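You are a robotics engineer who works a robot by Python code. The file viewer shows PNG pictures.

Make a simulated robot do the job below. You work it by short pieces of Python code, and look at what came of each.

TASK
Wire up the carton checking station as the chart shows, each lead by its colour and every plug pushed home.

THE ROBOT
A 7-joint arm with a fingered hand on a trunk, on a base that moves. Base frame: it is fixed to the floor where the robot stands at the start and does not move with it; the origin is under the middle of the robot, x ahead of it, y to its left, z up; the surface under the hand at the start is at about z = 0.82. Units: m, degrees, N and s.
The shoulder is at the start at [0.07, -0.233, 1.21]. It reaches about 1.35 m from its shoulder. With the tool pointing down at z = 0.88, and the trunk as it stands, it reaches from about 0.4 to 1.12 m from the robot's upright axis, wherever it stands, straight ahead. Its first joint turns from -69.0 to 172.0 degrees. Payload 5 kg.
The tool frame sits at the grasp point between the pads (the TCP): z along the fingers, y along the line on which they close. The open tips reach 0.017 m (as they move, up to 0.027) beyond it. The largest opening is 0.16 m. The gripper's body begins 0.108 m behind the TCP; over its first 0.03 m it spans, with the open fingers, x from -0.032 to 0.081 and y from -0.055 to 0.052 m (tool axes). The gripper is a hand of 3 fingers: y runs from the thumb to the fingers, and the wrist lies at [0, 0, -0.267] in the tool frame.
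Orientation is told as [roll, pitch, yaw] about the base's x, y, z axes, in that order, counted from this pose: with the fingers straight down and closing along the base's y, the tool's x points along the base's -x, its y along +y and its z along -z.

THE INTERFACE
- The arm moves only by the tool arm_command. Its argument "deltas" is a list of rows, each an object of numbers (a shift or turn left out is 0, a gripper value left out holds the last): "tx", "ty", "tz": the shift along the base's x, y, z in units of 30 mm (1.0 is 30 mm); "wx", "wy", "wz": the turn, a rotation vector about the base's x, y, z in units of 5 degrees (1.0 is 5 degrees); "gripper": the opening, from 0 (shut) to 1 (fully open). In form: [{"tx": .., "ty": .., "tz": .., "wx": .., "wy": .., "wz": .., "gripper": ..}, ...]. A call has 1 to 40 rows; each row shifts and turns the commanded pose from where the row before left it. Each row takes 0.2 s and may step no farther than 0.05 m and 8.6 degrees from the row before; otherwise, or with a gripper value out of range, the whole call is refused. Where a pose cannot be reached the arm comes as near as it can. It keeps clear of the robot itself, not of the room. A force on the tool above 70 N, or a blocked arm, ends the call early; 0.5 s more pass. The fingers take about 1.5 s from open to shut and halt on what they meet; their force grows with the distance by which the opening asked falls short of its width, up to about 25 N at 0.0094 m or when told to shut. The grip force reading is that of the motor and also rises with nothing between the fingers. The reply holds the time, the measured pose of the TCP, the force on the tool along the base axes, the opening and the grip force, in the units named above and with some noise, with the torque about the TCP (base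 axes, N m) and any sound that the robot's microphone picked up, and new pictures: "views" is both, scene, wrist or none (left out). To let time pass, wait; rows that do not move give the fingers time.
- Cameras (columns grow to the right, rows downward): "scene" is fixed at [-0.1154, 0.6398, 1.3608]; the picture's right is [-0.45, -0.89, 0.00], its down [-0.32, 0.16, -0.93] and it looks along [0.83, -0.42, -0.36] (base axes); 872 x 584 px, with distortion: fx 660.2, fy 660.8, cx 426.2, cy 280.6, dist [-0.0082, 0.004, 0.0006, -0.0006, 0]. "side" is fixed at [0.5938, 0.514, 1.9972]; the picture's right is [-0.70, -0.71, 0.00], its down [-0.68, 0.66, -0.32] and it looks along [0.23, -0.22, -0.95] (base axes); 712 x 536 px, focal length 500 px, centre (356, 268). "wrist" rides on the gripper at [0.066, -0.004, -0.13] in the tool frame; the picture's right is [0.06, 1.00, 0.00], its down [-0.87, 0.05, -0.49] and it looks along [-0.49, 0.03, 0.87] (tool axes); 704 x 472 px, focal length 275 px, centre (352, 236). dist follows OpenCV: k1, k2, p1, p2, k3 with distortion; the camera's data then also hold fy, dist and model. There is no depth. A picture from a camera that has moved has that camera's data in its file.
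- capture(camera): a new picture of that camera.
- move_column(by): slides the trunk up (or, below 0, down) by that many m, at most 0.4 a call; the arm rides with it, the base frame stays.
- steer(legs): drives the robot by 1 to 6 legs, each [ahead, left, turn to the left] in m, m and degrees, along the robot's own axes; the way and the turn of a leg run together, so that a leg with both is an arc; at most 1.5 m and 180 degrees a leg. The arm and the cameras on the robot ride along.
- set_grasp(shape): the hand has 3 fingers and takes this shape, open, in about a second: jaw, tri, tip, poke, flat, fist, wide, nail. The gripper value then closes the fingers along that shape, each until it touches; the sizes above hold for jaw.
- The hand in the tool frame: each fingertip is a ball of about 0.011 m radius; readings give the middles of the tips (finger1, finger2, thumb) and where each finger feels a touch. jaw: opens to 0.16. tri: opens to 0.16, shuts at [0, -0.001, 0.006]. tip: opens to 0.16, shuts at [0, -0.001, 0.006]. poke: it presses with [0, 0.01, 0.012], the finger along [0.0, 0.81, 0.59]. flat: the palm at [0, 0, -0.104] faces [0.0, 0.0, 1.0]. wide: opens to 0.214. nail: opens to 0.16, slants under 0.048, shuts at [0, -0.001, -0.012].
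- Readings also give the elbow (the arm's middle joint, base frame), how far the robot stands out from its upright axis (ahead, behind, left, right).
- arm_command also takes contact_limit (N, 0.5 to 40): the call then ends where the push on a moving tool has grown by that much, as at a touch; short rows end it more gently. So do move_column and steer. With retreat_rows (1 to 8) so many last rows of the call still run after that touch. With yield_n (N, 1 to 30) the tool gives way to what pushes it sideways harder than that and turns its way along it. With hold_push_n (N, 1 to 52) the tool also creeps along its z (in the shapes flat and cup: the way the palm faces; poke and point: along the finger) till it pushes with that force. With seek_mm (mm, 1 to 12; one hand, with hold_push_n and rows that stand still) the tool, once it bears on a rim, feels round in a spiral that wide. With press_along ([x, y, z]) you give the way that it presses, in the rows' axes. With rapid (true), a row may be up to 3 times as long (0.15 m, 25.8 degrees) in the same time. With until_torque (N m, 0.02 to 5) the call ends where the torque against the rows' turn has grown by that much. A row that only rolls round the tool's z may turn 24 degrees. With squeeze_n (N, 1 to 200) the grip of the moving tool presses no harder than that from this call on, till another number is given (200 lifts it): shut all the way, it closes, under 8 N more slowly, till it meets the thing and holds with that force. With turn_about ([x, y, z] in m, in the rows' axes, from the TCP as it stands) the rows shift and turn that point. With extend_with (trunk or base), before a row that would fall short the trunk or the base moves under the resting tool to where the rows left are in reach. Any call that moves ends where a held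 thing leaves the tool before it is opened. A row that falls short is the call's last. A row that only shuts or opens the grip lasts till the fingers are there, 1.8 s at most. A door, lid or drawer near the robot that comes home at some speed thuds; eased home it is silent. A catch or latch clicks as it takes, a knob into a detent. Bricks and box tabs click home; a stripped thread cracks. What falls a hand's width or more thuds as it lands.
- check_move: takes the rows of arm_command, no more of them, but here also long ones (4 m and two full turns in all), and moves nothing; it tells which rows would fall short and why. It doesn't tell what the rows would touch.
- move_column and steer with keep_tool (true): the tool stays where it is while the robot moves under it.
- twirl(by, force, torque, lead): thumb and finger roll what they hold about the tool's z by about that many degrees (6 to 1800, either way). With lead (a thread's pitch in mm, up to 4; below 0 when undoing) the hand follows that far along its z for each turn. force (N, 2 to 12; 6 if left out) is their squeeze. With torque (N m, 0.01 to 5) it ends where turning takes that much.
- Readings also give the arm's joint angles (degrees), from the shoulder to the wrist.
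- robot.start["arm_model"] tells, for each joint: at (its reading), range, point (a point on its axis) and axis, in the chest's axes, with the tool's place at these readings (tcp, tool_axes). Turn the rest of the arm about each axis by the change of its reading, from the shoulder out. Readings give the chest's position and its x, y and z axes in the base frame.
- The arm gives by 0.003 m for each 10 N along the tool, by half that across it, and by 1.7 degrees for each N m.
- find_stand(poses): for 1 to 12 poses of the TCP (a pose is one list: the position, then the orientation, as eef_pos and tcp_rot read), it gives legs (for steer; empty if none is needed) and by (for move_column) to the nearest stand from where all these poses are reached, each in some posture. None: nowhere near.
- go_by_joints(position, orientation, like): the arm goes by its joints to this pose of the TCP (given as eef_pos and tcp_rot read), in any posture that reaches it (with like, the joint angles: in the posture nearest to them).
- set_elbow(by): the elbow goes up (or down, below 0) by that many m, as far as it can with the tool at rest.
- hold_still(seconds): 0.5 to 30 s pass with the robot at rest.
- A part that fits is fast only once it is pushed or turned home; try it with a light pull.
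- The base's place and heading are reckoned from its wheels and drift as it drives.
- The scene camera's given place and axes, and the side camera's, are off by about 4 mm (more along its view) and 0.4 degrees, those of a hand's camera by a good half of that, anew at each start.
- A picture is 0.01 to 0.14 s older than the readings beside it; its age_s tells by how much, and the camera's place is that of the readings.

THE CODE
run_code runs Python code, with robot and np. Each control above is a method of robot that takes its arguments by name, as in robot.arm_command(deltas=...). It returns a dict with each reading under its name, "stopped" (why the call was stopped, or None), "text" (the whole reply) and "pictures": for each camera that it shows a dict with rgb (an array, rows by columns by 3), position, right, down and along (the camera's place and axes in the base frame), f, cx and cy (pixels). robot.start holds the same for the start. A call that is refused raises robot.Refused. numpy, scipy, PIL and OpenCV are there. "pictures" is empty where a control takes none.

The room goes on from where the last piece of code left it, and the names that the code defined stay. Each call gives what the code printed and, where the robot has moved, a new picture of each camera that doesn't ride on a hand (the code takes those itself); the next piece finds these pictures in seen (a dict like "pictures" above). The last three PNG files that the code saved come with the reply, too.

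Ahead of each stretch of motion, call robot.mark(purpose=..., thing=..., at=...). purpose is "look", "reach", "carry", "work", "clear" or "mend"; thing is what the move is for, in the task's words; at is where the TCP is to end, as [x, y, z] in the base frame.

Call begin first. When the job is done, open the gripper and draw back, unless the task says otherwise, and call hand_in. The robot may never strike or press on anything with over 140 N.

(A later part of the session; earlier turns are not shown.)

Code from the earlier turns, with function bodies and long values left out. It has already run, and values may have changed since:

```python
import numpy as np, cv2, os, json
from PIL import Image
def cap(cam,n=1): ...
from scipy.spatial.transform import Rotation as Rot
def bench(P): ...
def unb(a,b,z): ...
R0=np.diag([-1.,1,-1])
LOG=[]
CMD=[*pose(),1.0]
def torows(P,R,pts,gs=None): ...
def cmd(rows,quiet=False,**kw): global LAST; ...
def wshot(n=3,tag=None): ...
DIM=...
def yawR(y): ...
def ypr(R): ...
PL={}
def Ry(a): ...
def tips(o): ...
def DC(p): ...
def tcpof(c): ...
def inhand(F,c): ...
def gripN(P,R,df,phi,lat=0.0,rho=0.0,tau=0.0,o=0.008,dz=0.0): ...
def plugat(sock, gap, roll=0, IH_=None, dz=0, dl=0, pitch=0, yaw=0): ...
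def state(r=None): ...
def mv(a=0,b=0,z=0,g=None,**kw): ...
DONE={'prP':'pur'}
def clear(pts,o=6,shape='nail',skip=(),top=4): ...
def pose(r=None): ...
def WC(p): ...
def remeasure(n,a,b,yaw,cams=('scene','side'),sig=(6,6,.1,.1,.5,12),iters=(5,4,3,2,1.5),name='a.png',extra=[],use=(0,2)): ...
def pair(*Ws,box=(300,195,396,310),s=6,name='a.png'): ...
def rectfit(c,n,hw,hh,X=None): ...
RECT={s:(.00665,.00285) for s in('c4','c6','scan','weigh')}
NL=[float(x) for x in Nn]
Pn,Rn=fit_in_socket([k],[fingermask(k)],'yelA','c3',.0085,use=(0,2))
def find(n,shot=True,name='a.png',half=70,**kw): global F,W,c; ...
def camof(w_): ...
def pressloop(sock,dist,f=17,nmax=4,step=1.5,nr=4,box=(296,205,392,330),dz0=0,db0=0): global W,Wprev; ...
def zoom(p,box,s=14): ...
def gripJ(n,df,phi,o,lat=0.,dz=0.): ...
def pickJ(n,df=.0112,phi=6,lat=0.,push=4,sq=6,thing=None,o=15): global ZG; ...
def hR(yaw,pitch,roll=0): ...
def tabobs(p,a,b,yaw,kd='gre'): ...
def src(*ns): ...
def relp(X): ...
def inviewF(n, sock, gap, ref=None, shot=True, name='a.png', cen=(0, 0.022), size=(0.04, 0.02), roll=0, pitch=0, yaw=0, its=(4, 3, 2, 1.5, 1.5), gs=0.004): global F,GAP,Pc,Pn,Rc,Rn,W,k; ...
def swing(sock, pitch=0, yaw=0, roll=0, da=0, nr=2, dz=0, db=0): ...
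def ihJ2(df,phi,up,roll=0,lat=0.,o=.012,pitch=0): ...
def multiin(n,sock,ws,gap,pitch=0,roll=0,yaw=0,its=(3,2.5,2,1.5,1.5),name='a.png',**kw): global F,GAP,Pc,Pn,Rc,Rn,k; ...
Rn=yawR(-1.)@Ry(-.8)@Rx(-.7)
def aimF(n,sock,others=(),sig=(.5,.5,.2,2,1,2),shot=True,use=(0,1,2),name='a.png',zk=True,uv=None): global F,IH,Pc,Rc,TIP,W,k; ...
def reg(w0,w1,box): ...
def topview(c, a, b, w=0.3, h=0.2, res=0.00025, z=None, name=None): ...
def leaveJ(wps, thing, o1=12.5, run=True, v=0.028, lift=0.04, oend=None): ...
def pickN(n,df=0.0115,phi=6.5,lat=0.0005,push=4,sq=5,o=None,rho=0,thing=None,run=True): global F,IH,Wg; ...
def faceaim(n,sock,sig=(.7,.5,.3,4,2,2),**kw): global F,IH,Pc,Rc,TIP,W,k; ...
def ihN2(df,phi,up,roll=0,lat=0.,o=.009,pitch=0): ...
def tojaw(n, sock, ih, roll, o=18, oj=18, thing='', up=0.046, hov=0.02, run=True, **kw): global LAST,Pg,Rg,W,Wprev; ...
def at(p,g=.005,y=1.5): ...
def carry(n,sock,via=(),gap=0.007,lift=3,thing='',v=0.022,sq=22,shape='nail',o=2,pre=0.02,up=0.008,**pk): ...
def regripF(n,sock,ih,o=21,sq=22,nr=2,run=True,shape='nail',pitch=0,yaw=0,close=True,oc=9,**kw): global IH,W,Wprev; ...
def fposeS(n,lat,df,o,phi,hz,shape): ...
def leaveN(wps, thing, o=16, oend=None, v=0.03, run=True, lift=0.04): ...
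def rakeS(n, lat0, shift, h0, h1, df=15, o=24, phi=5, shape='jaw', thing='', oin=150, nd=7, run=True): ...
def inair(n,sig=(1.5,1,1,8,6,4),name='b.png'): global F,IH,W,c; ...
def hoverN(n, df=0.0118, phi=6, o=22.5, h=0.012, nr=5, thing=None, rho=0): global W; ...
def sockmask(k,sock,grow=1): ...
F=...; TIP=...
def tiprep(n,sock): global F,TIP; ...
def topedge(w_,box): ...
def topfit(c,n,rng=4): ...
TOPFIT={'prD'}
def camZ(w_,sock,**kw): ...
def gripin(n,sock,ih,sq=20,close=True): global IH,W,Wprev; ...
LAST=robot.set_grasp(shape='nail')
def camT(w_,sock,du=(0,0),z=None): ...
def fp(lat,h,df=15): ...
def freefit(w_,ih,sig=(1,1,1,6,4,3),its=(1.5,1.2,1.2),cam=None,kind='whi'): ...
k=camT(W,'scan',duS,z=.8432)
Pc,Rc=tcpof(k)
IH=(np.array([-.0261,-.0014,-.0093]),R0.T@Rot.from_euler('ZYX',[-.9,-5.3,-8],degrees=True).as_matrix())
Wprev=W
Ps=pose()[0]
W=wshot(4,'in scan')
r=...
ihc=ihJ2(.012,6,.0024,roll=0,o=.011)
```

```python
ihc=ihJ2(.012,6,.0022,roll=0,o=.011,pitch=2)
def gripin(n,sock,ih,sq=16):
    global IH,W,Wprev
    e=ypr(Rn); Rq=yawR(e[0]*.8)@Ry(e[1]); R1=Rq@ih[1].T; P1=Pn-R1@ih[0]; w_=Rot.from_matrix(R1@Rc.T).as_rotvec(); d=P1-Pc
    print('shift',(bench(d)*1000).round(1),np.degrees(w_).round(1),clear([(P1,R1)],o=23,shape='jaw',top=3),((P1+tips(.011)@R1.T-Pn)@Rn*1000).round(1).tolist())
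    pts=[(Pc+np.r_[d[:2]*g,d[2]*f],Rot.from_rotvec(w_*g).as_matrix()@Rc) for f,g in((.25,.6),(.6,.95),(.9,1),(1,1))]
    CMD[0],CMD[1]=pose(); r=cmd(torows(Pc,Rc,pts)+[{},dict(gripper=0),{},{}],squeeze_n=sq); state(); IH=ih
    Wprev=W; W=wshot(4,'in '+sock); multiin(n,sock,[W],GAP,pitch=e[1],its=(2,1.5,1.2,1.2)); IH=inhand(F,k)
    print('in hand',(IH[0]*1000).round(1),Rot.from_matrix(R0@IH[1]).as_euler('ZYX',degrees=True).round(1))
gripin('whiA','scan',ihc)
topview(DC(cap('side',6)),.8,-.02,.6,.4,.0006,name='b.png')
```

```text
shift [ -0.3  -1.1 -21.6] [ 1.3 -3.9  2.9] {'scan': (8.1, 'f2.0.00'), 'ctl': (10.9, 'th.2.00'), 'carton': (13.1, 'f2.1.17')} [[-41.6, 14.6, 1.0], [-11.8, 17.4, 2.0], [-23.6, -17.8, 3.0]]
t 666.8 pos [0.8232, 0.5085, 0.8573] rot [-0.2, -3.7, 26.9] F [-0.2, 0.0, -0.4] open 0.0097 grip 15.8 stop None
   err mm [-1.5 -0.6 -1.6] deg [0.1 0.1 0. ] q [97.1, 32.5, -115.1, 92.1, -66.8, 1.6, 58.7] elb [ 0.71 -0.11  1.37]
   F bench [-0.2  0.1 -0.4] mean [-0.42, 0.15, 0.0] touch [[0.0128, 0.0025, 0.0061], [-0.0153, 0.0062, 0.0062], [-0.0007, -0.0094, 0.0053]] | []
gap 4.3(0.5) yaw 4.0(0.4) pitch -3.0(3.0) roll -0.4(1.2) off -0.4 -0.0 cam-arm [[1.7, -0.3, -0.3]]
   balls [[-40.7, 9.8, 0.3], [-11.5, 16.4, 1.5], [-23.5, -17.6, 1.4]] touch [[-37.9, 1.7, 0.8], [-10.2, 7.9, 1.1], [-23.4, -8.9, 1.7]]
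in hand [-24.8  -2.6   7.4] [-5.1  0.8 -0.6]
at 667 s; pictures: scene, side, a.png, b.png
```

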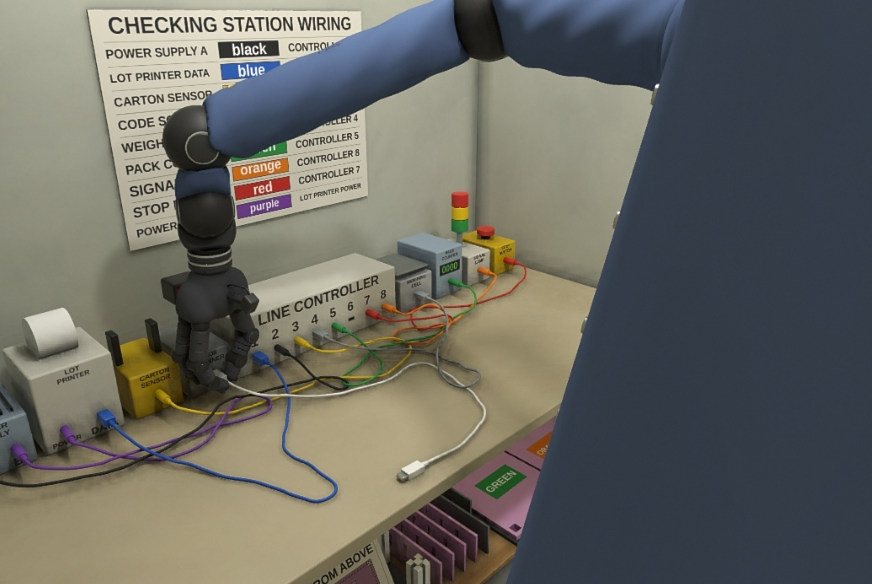

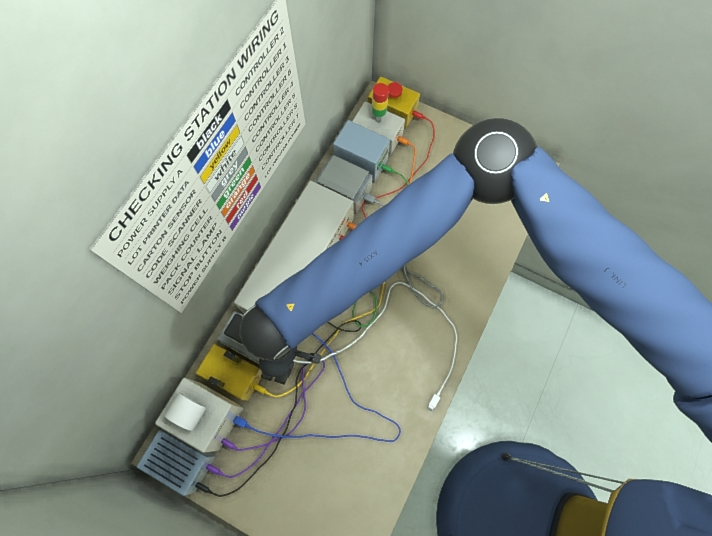

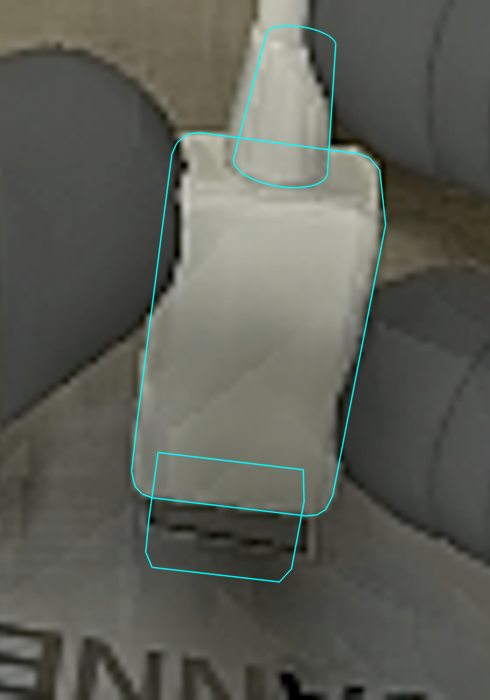

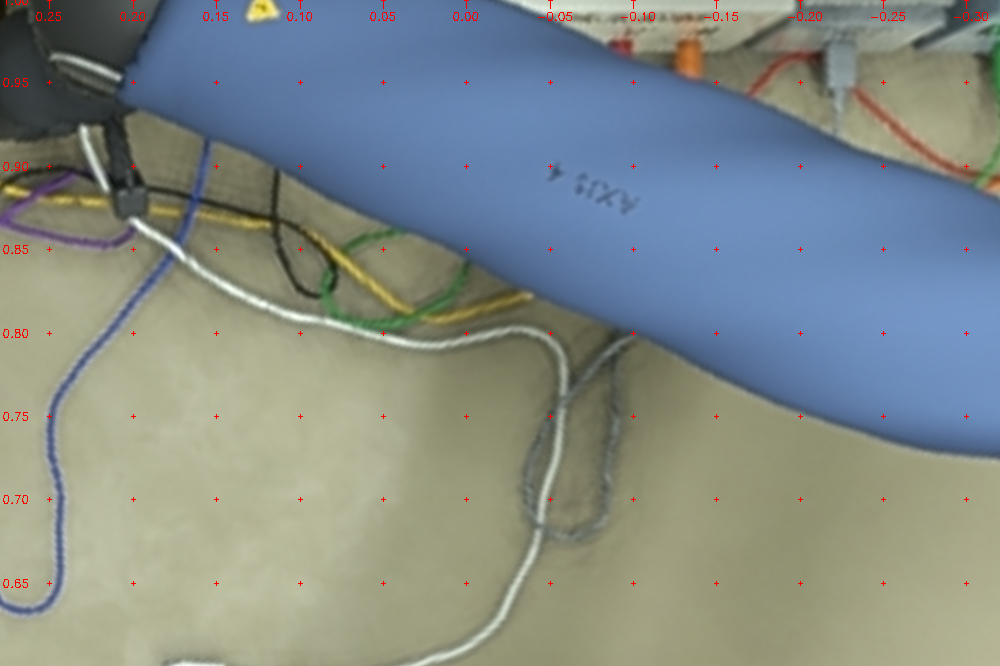

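```python
P1,R1=plugat('c6',DIM['whi']['pl']+.010)
robot.mark(purpose='carry',thing='white plug to controller port 6',at=P1.tolist())
CMD[0],CMD[1]=pose(); IHin=IH; Win=W
r=cmd([mv(-2,0,.1),mv(-3),mv(-4),mv(-5,0,1)],squeeze_n=16); state(); print(r['fingertips'])
W=wshot(2,'air whiA'); IH=freefit(W,IHin,sig=(1,1,1,4,4,3),its=(2,1.2,1.)); IHa=IH; Wair=W
assert r['finger_force']>10 and abs(IH[0]-IHin[0]).max()<.003
r=carry('whiA','c6',via=[(unb(.912,.21,.897),.2),(unb(.910,-.005,.897),.9)],gap=.010,lift=0,sq=9,shape='jaw',o=10,pre=.006,up=.02,thing='white plug to controller port 6',pitch=-1,v=.03,dz=.0007)
W=wshot(4,'aim c6'); Wa=W; zs=[pose()[0][2],tcpof(WC(W))[0][2],CMD[0][2]]
Image.fromarray(np.hstack([zoom(w_,(318,195,385,305),6) for w_ in (Win,Wair,W)])).save('b.png')
k=camof(W); u_=rectfit(k,'c6',*RECT['c6']); du6=u_-topfit(k,'c6'); print(du6,zs)
k=camT(W,'c6',du6,z=np.mean(zs)); Pc,Rc=tcpof(k); IH=freefit(W,IHa,sig=(1,1,1,4,4,3),its=(1.5,1.,.8)); tiprep('whiA','c6')
```

```text
t 668.2 pos [0.8095, 0.5054, 0.8601] rot [-0.2, -3.7, 26.9] F [0.1, 1.3, -0.3] open 0.0098 grip 16.2 stop None
   err mm [0.  1.2 1.7] deg [0. 0. 0.] q [97.2, 33.2, -114.7, 94.3, -67.2, 0.8, 60.1] elb [ 0.7  -0.12  1.38]
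   F bench [ 0.5  1.2 -0.3] mean None touch [[0.0131, 0.0037, 0.0063], [-0.0152, 0.0058, 0.0066], [-0.0013, -0.0093, 0.005]] | []
[[0.0149, 0.0108, 0.0066], [-0.0148, 0.0148, 0.0059], [0.0005, -0.018, 0.0047]]
air whiA [-24.6  -2.4   6.8] [-4.   0.4 -2. ] 0.17 [0.45 0.1  0.6  1.37 1.23 0.3 ] tip [-33.4  -3.    6.8]
13 rows {'@c5': (0.9, 'f2.0.50'), '@c7': (6.6, 'th.0.50'), 'ctl': (19.2, 'f2.0.00'), 'scan': (24.5, 'f2.0.00')} end {'@c5': (0.9, 'f2.0.50'), '@c7': (6.6, 'th.0.50'), 'ctl': (19.2, 'f2.0.00'), 'table': (20.7, 'th.0.00')}
t 672.0 pos [0.8977, 0.2404, 0.8596] rot [1.7, -1.6, 21.9] F [0.4, 0.7, 0.2] open 0.0086 grip 9.2 stop None
   err mm [ 1.4 -0.3  1.2] deg [-0.2 -0.1  0.1] q [101.5, 54.6, -120.3, 93.0, -66.4, 5.3, 42.2] elb [ 0.59 -0.3   1.37]
   F bench [0.6 0.5 0.2] mean None touch [[0.0134, 0.0028, 0.0072], [-0.0152, 0.0061, 0.0061], [-0.0006, -0.009, 0.0047]] | []
[[0.0149, 0.0108, 0.0066], [-0.0148, 0.0148, 0.0059], [0.0007, -0.0187, 0.0045]]
[0.1 0.1] [np.float64(0.8596), np.float64(0.8605786087555312), np.float64(0.8583590944989833)]
aim c6 [-24.4  -2.5   6.9] [-4.   0.7 -2.6] 0.13 [0.41 0.11 0.54 1.35 1.39 0.34] tip [-33.2  -3.1   7. ]
tip rel socket [-8.1 -2.6  1.9] ypr [ 0.1 -0.9 -0.7] cam-arm [ 0.7 -2.3 -0.1]
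at 672 s; pictures: scene, side, b.png, a.png
```

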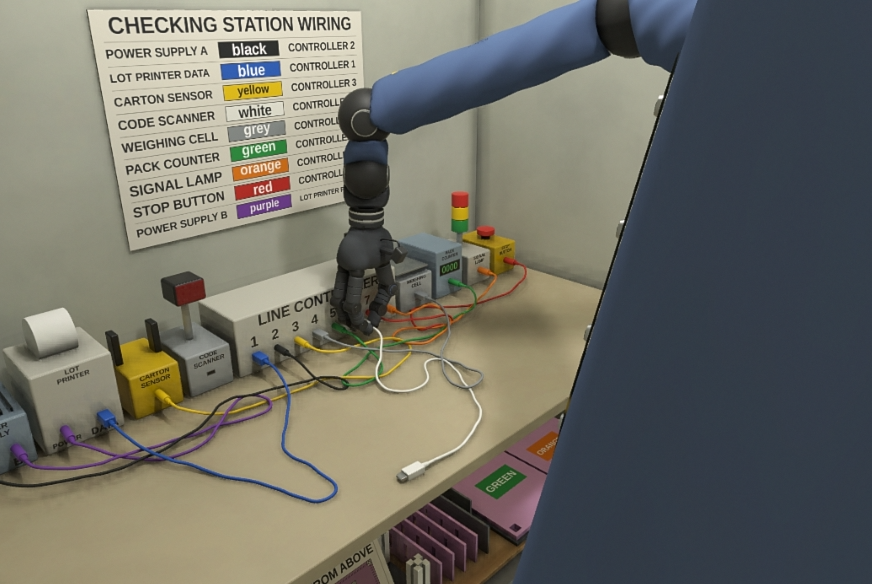

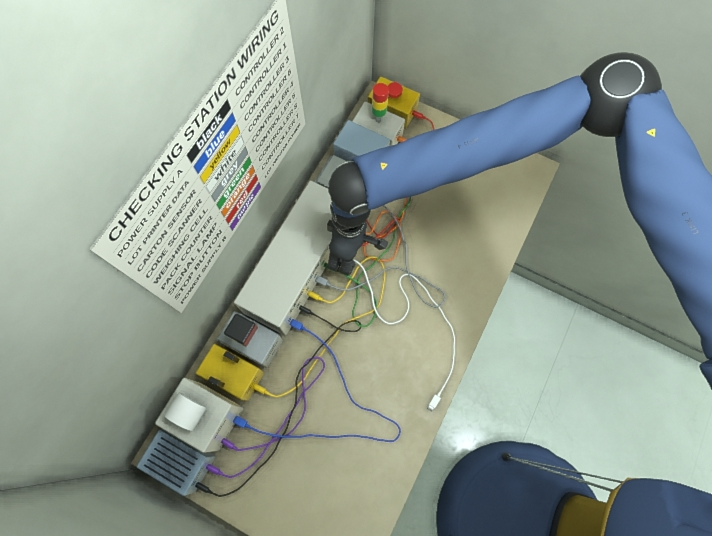

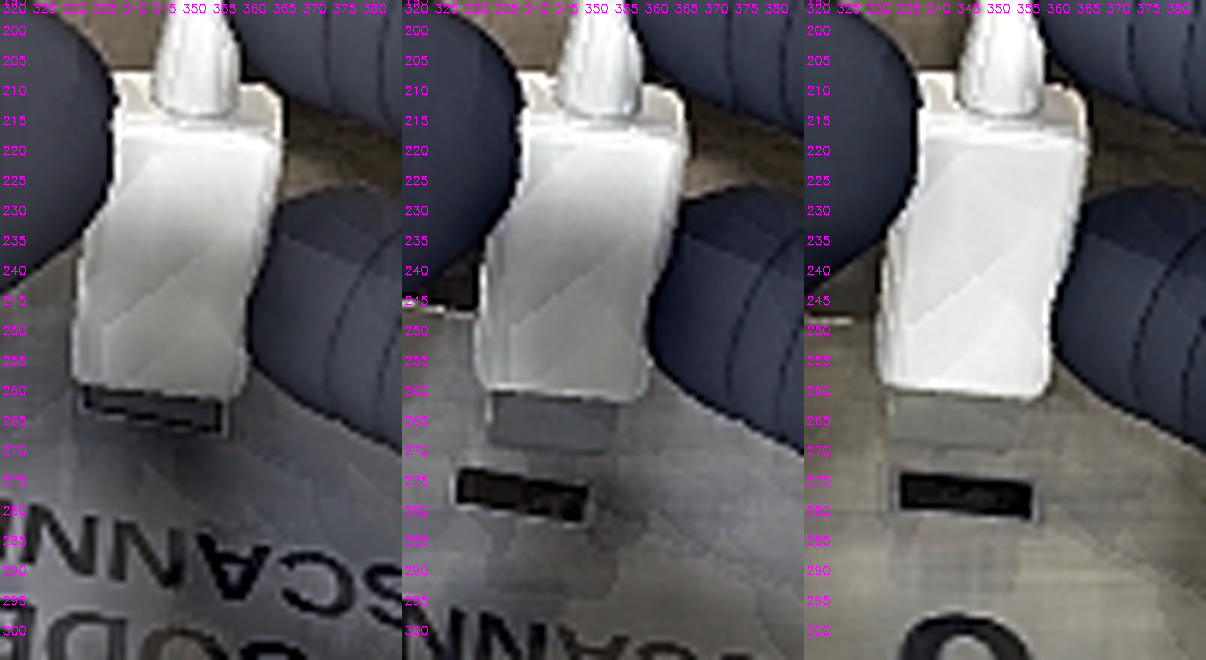

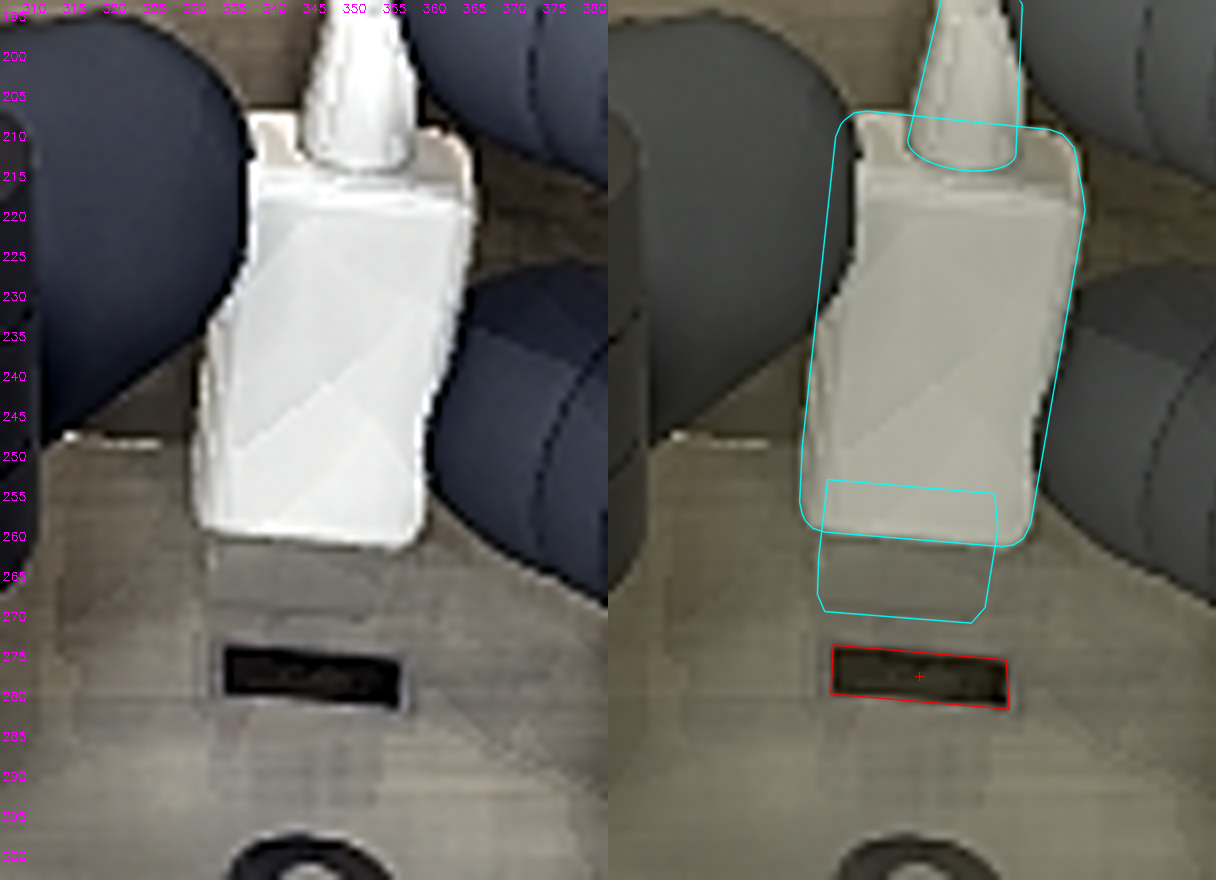

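```python
IH=(np.array([-.0245,-.0025,.0069]),R0.T@Rot.from_euler('ZYX',[-4,.5,-2.3],degrees=True).as_matrix()); TOPFIT.add('c6')
r=cmd(nudgeF('whiA','c6',.003,pitch=0,yaw=.5,dz=.0002)); state(); print(r['ft_torque'])
W=wshot(4,'near c6'); zs=[pose()[0][2],tcpof(WC(W))[0][2],CMD[0][2],CMD[0][2]]; print(zs); k=camT(W,'c6',du6,z=np.mean(zs)); Pc,Rc=tcpof(k); tiprep('whiA','c6')
```

```text
t 672.7 pos [0.9011, 0.2437, 0.8589] rot [2.1, -0.6, 22.4] F [0.5, -0.3, 1.6] open 0.0085 grip 9.4 stop None
   err mm [-1.6  2.1  0.5] deg [-0.2 -0.   0.1] q [101.1, 53.6, -120.2, 91.3, -66.7, 6.9, 41.2] elb [ 0.6  -0.29  1.37]
   F bench [ 0.4 -0.4  1.6] mean None touch [[0.0134, 0.0032, 0.0066], [-0.0147, 0.0107, 0.0043], [-0.0011, -0.0093, 0.0057]] | []
[0.06, 0.02, -0.04]
[np.float64(0.8589), np.float64(0.8582188477237447), np.float64(0.8584110492093369), np.float64(0.8584110492093369)]
tip rel socket [-2.8  1.5  0.3] ypr [ 0.6  0.  -0.2] cam-arm [ 1.8 -0.6 -0.4]
at 673 s; pictures: scene, side, a.png
```

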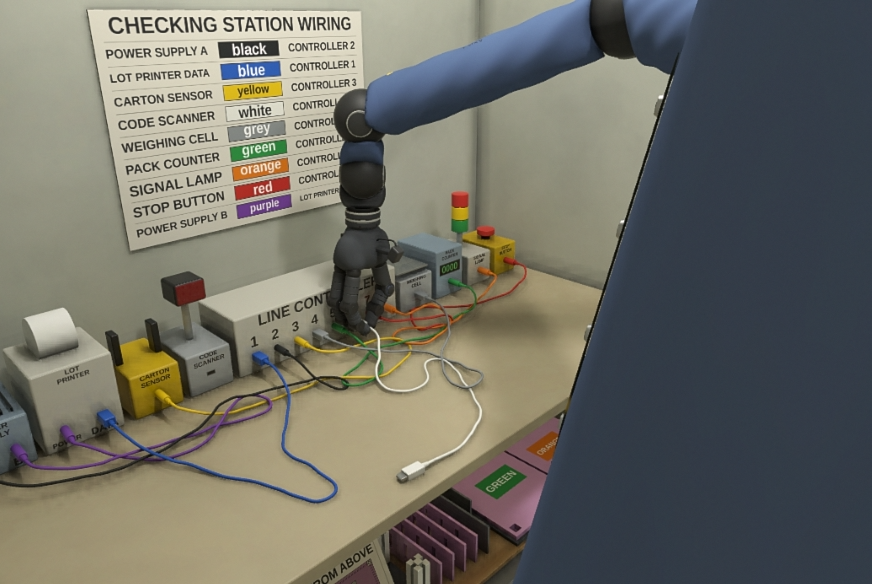

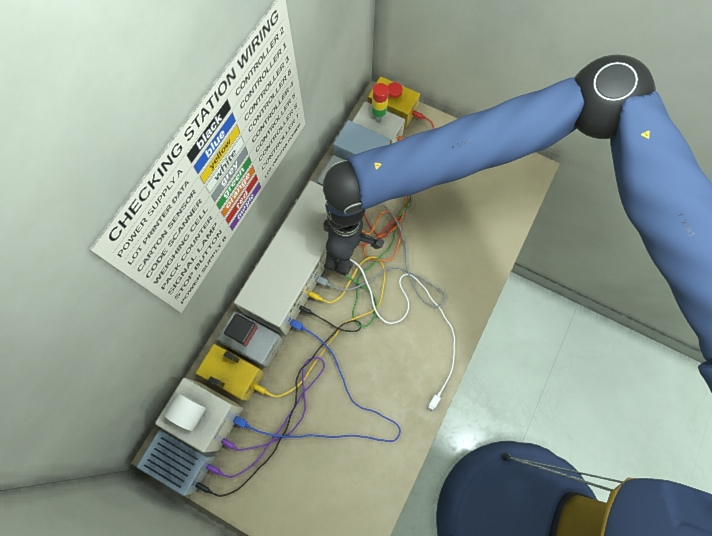

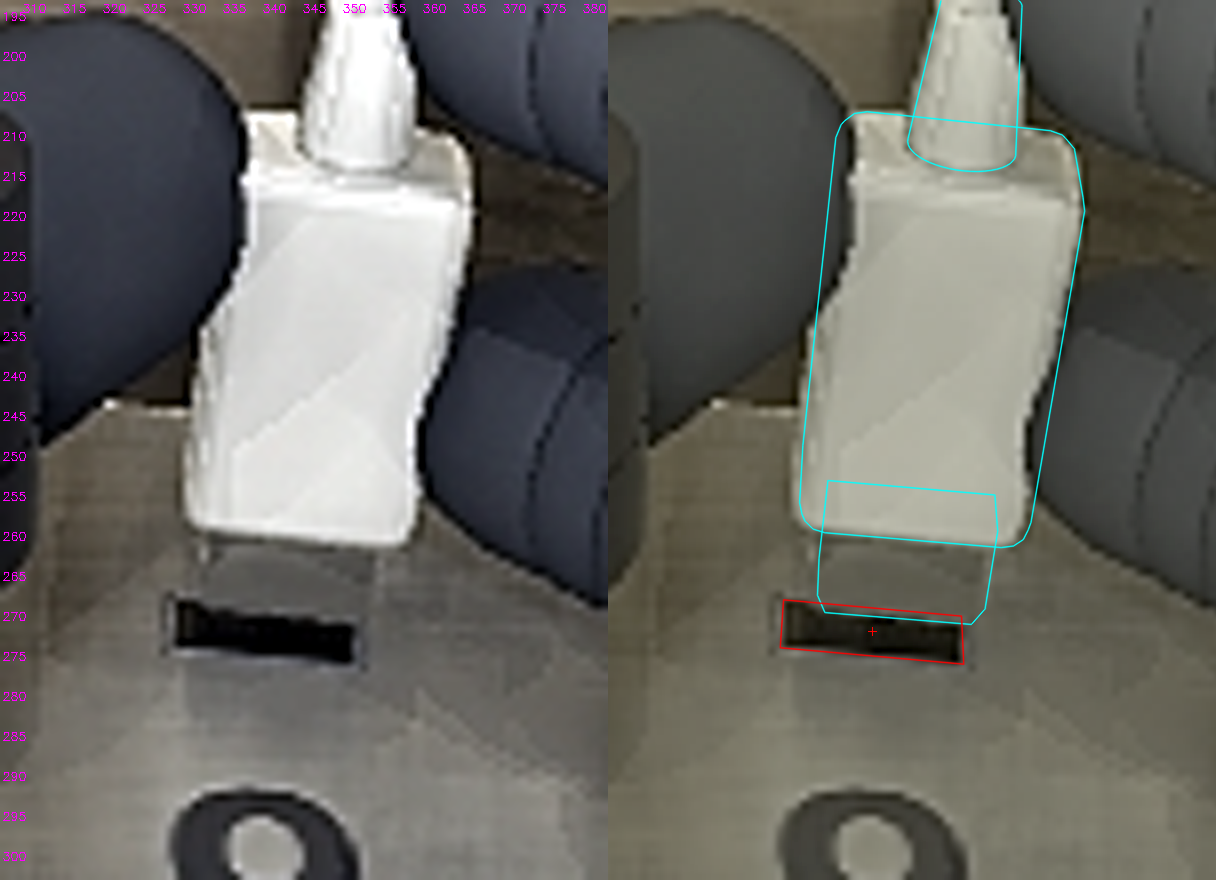

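```python
IH=freefit(W,IH,sig=(.5,1,.5,3,2,3),its=(1.5,1.,.8)); tiprep('whiA','c6')
db=-float(np.clip(TIP[1]+.15,.8,1.4)); dz=-float(np.clip(TIP[2],-.3,.4)); print(db,dz)
robot.mark(purpose='work',thing='white plug into controller port 6',at=plugat('c6',0)[0].tolist())
CMD[0],CMD[1]=pose(); Wprev=W
r=cmd([mv(.6,db*.7,dz),mv(.8,db*.3)]+[mv(1.1)]*4,contact_limit=3.5); state(); print(r['ft_torque'])
W=wshot(4,'in c6'); pair(Wprev,W,box=(306,195,392,310))
```

```text
near c6 [-24.4  -3.    6.9] [-4.8  0.3 -1.9] 0.13 [0.26 0.1  0.35 1.27 0.87 0.32] tip [-33.2  -3.7   7. ]
tip rel socket [-2.8  0.9  0.2] ypr [-0.2 -0.1  0.2] cam-arm [ 1.8 -0.6 -0.4]
-1.0702550543852476 -0.2455330321416982
t 674.6 pos [0.9044, 0.2442, 0.8571] rot [2.1, -0.7, 22.4] F [-1.4, -0.8, 0.2] open 0.0085 grip 9.0 stop stopped in row 6: the force on the tool changed by as much as was asked; the commanded pose now lies on the row's line, as far along as the tool got
   err mm [-2.5  0.5 -1.6] deg [ 0.  -0.1  0. ] q [100.9, 53.4, -120.1, 90.7, -66.7, 7.0, 40.9] elb [ 0.6  -0.28  1.37]
   F bench [-1.6 -0.3  0.2] mean None touch [[0.0129, 0.0027, 0.0067], [-0.0152, 0.0068, 0.0058], [-0.0009, -0.0097, 0.0057]] | []
[0.0, -0.02, 0.02]
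at 675 s; pictures: scene, side, a.png
```

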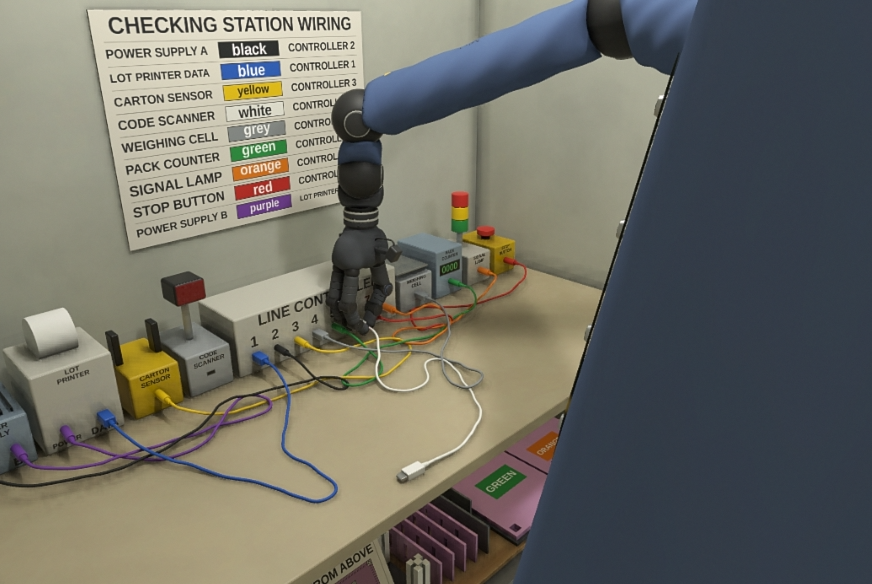

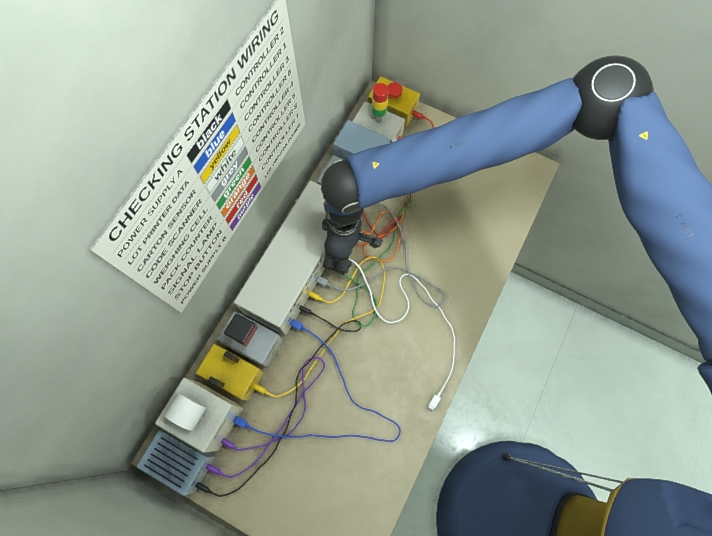

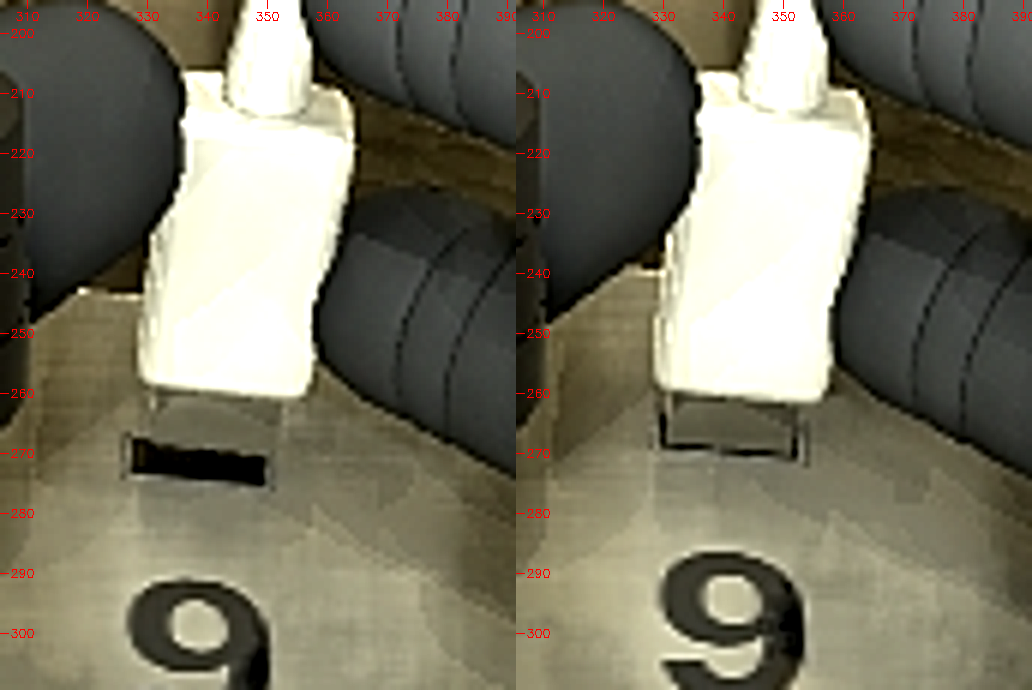

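```python
r=cmd([{},{}],squeeze_n=22,quiet=True); print(r['finger_force'],r.get('touch'))
s=pressloop('c6',7.6,f=15,nr=3,nmax=1,box=(306,195,392,310)); print(LAST['ft_torque'])
multiin('whiA','c6',[W],.004,its=(2,1.5,1.2,1.2),name='b.png')
```

```text
22.2 [[0.0132, 0.003, 0.0063], [-0.0147, 0.0083, 0.0052], [-0.0013, -0.0085, 0.005]]
0 moved [2.2 0.  0.3] F [-12.6  -2.2   3.8] 0.0092 22.3 None 
   F bench [-12.6  -2.2   3.8] mean None touch [[0.0132, 0.0034, 0.0076], [-0.0151, 0.0095, 0.0052], [-0.0018, -0.0091, 0.0048]] | []
[0.08, -0.02, -0.02]
gap 5.3(0.5) yaw -0.5(0.5) pitch -0.2(3.1) roll -0.1(1.2) off -0.1 0.1 cam-arm [[3.1, 0.3, 0.0]]
   balls [[-39.6, 10.3, -1.2], [-9.9, 14.7, -0.7], [-22.2, -17.4, -0.3]] touch [[-37.3, 3.2, -2.5], [-9.6, 11.6, 0.3], [-21.2, -8.1, -0.1]]
at 676 s; pictures: scene, side, a.png, b.png
```

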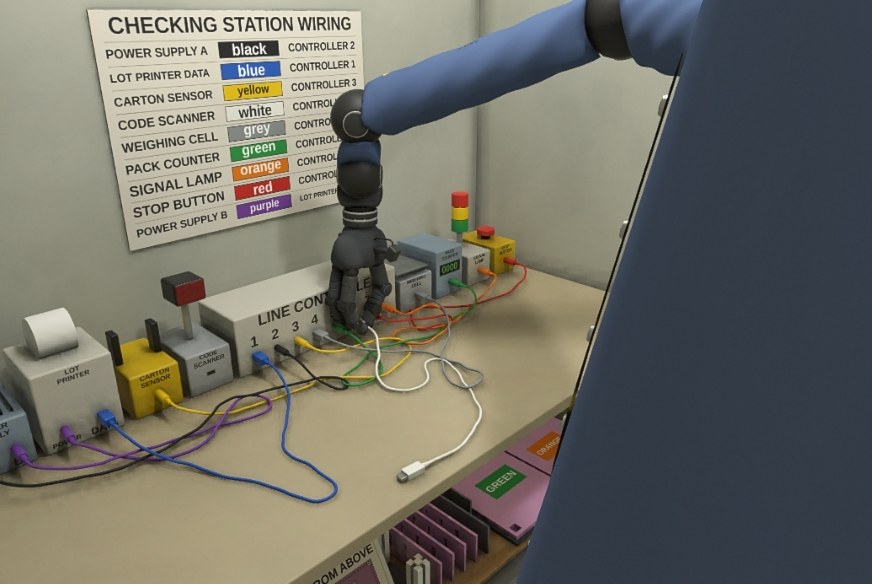

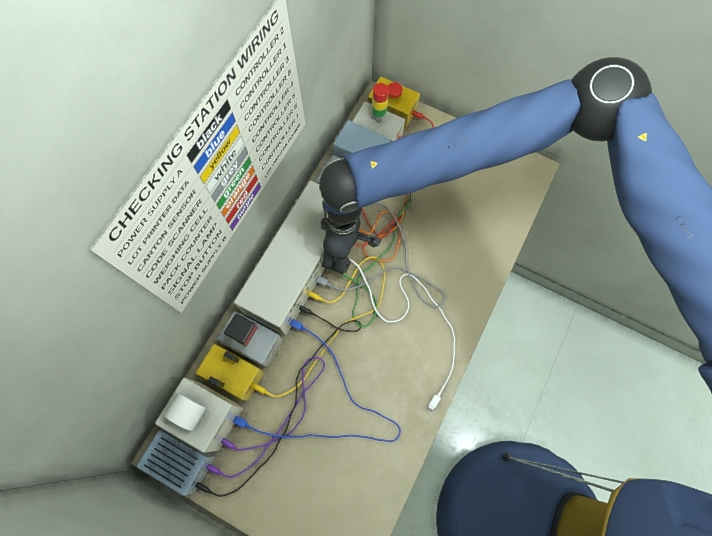

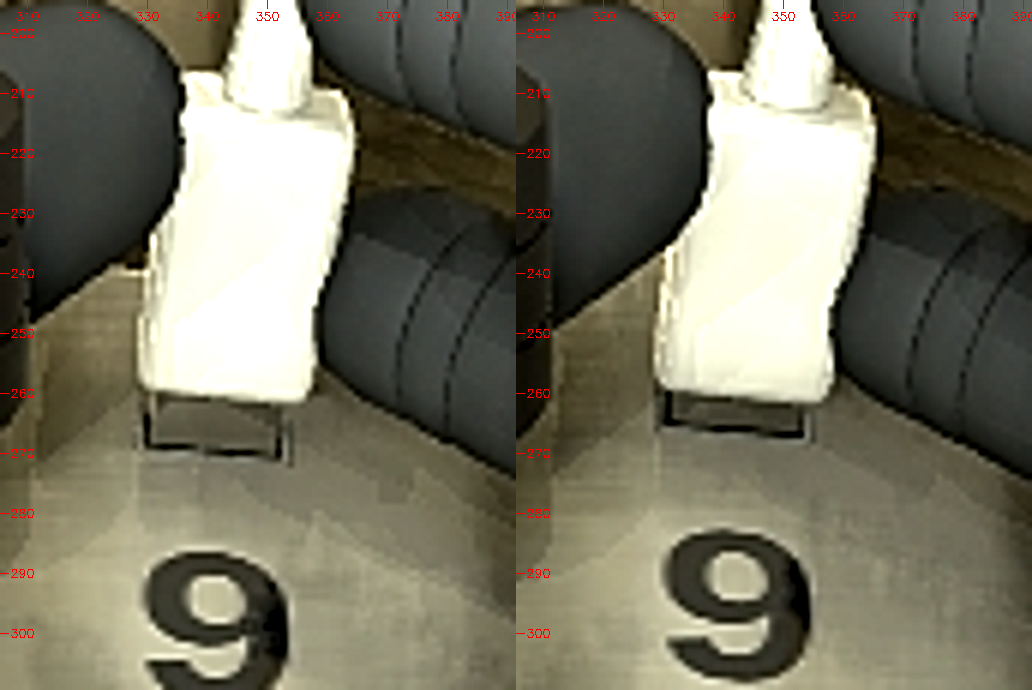

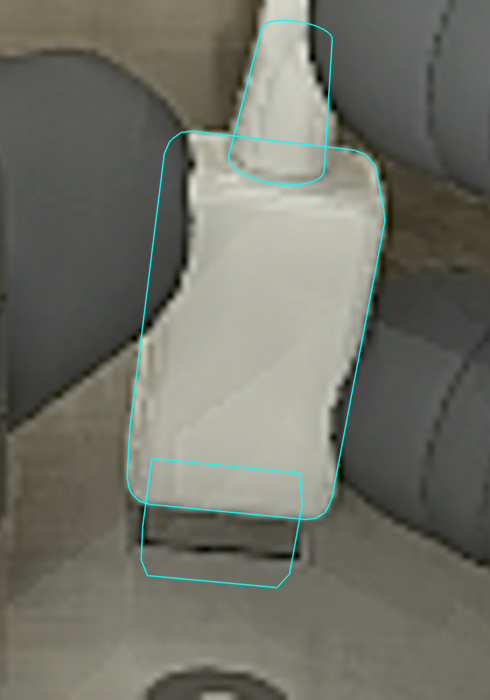

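```python
s=pressloop('c6',5.3,f=18,nr=4,nmax=3,box=(306,195,392,310)); print(LAST['ft_torque'])
```

```text
0 moved [6.5 0.2 0. ] F [-19.3  -0.8   4.6] 0.0092 21.7 None SNAP
   F bench [-19.3  -0.8   4.6] mean [-17.83, -6.07, 4.16] touch [[0.0134, 0.0032, 0.007], [-0.0151, 0.0088, 0.0054], [-0.0008, -0.0094, 0.004]] | ['heard: snap']
[0.02, 0.05, -0.02]
at 678 s; pictures: scene, side, a.png
```

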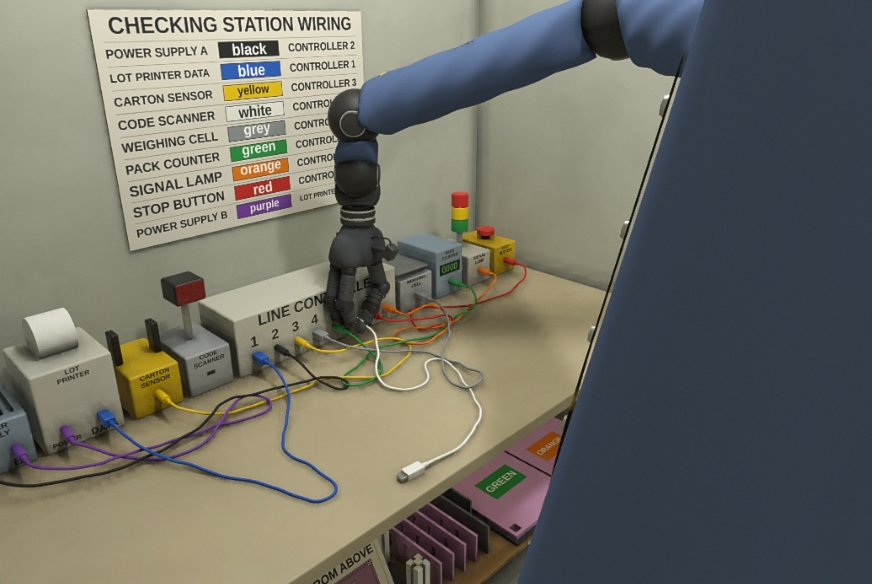

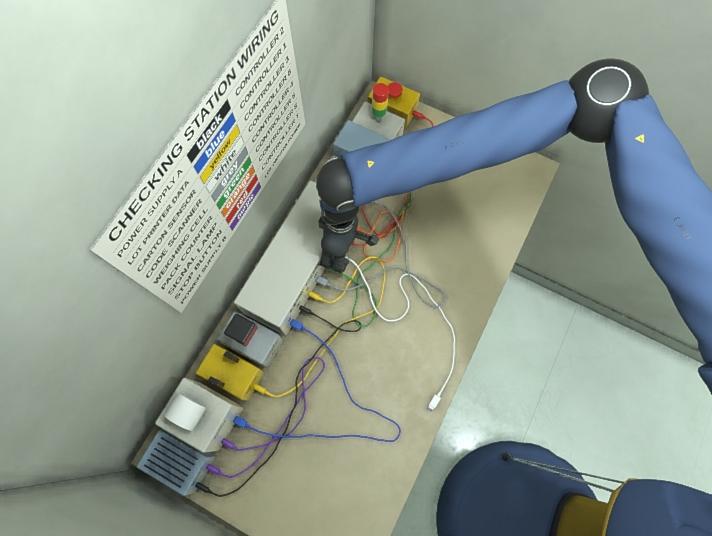

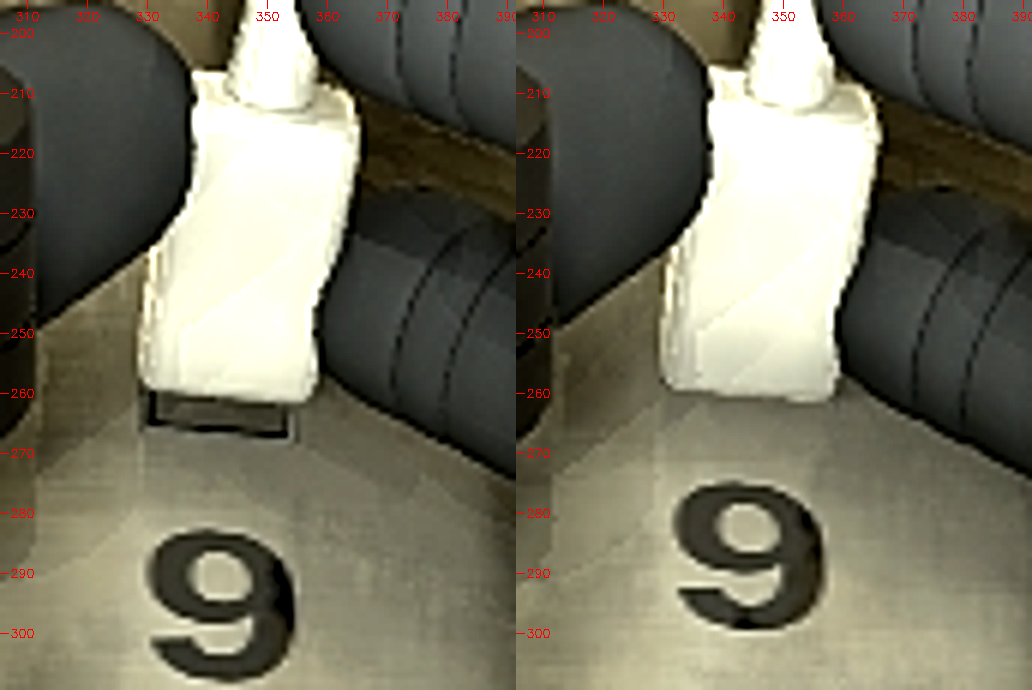

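```python
DONE['c6']='whi'
remeasure('whiB',.596,.171,84,iters=(5,4,3,2,1.5))
topview(DC(cap('side',6)),.72,.05,.5,.36,.0005,name='b.png')
Pg,Rg=gripN(*PL['whiB'],.0118,6,lat=.0005); Ph=np.r_[Pg[:2],.870]
Rm=Rot.from_matrix([pose()[1],Rg]).mean([.6,.4]).as_matrix()
wps=[(unb(.80,.04,.92),Rm),(Ph,Rg)]
leaveJ(wps,'white plug for the scanner socket',o1=12.8,oend=120,run=False)
print(clear([(Pg,Rg)],o=22.5))
```

```text
whiB [0.5953 0.1748 0.8261] [84.   0.1  0. ] [51, 32] 0.43
17 rows {'ctl': (5.8, 'f2.0.00', 0), '@c6': (12.5, 'th.0.00', 0), '@c7': (13.1, 'th.0.00', 0), '@c5': (14.6, 'f2.0.00', 0)}
{'table': (-1.1, 'f2.0.00'), 'whiB': (4.1, 'th.0.00'), '@c1': (257.8, 'th.2.00'), '@c2': (260.2, 'th.2.00')}
at 678 s; pictures: scene, side, a.png, b.png
```

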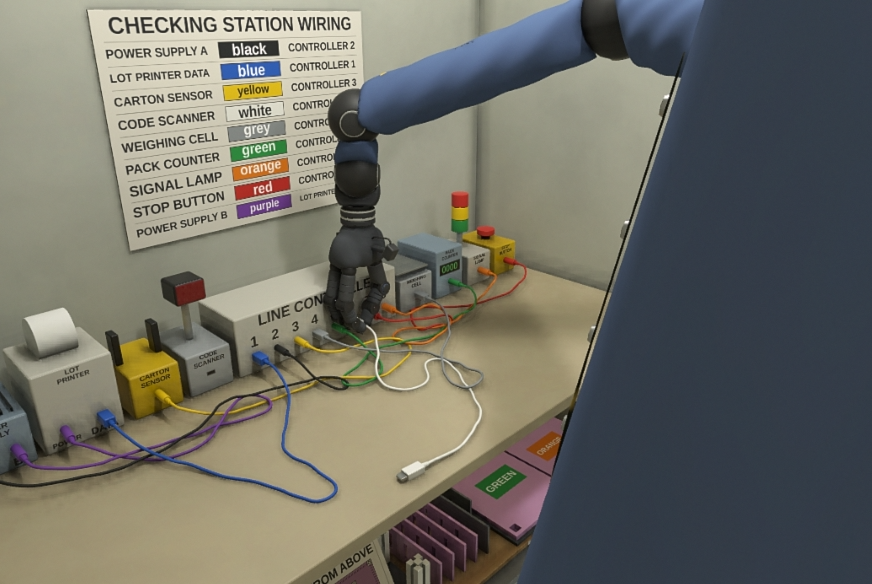

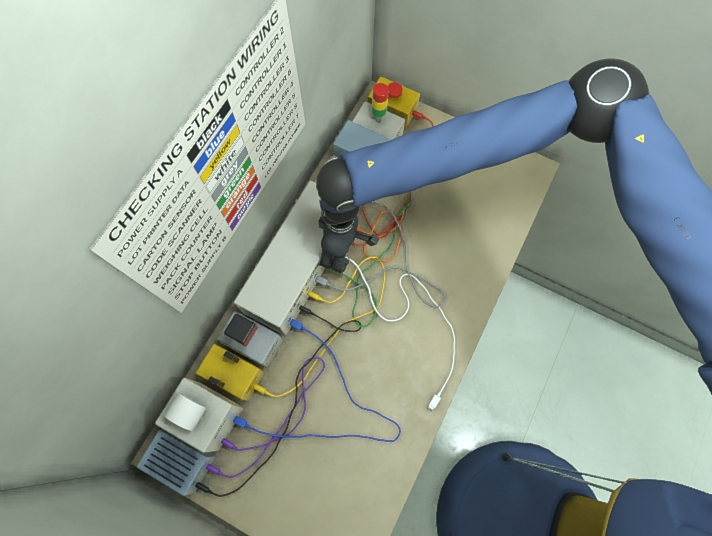

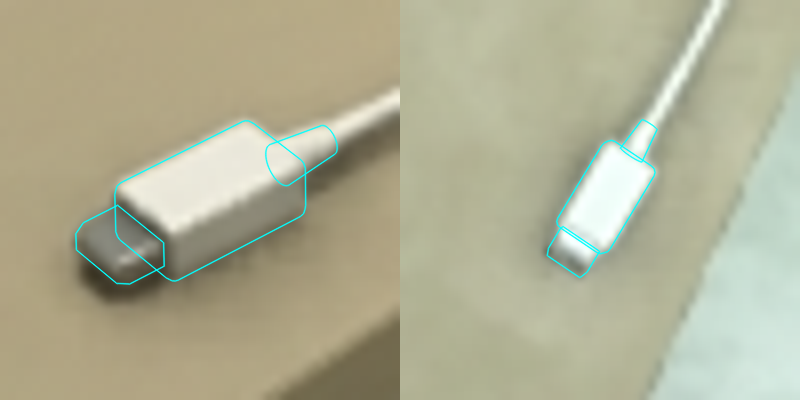

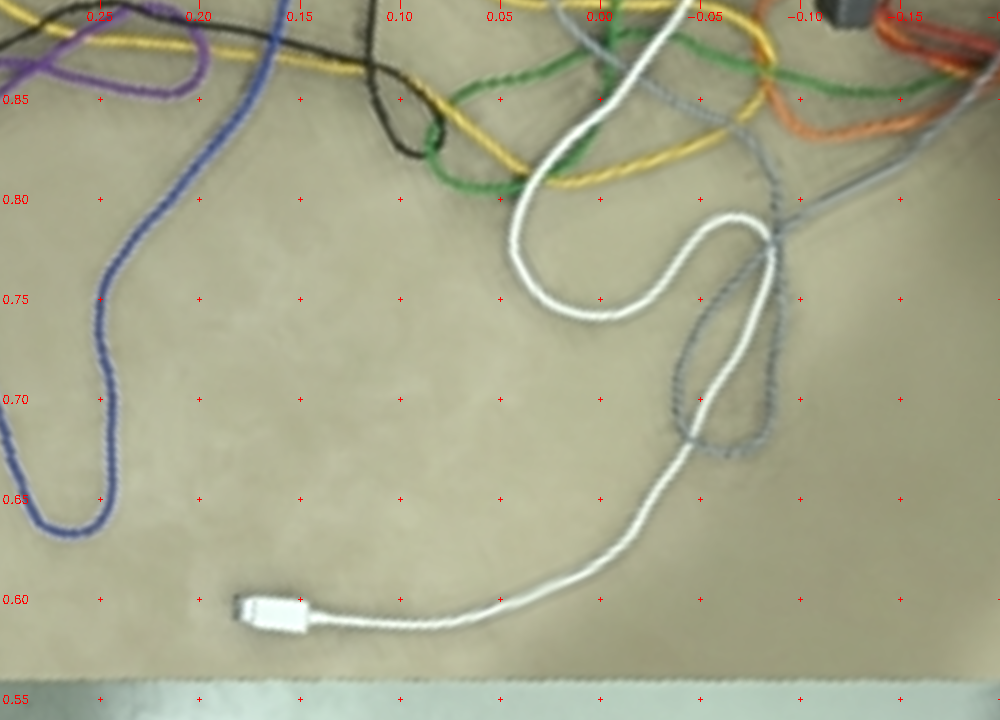

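```python
r=leaveJ(wps,'white plug for the scanner socket',o1=12.8,oend=120); state()
LAST=robot.set_grasp(shape='nail'); CMD[0],CMD[1]=pose()
W=wshot(4,'over whiB'); find('whiB',shot=False,rx=5,ry=5,ryaw=6,st=.7,sy=2)
```

```text
17 rows {'ctl': (5.8, 'f2.0.00', 0), '@c6': (12.5, 'th.0.00', 0), '@c7': (13.1, 'th.0.00', 0), '@c5': (14.6, 'f2.0.00', 0)}
   F bench [ 0.1 -0.3 -0.8] mean None touch None | []
0.0209
t 683.6 pos [0.5212, 0.3245, 0.8723] rot [0.2, -0.2, 107.7] F [0.2, -0.6, 0.3] open 0.1156 grip 0.0 stop None
   err mm [5.4 3.1 2.3] deg [ 0.2  0.3 -0.1] q [102.6, 47.5, -121.3, 138.7, -68.8, -10.6, 5.4] elb [ 0.64 -0.24  1.39]
   F bench [ 0.  -0.6  0.3] mean None touch None | []
whiB [0.5927 0.176  0.8261] ypr [83.9  0.   0. ] med 0.15 [137] tips [[-47.5, 83.4, 39.8], [-17.6, 86.9, 41.2], [-13.8, -96.1, 41.4]]
at 684 s; pictures: scene, side, a.png
```

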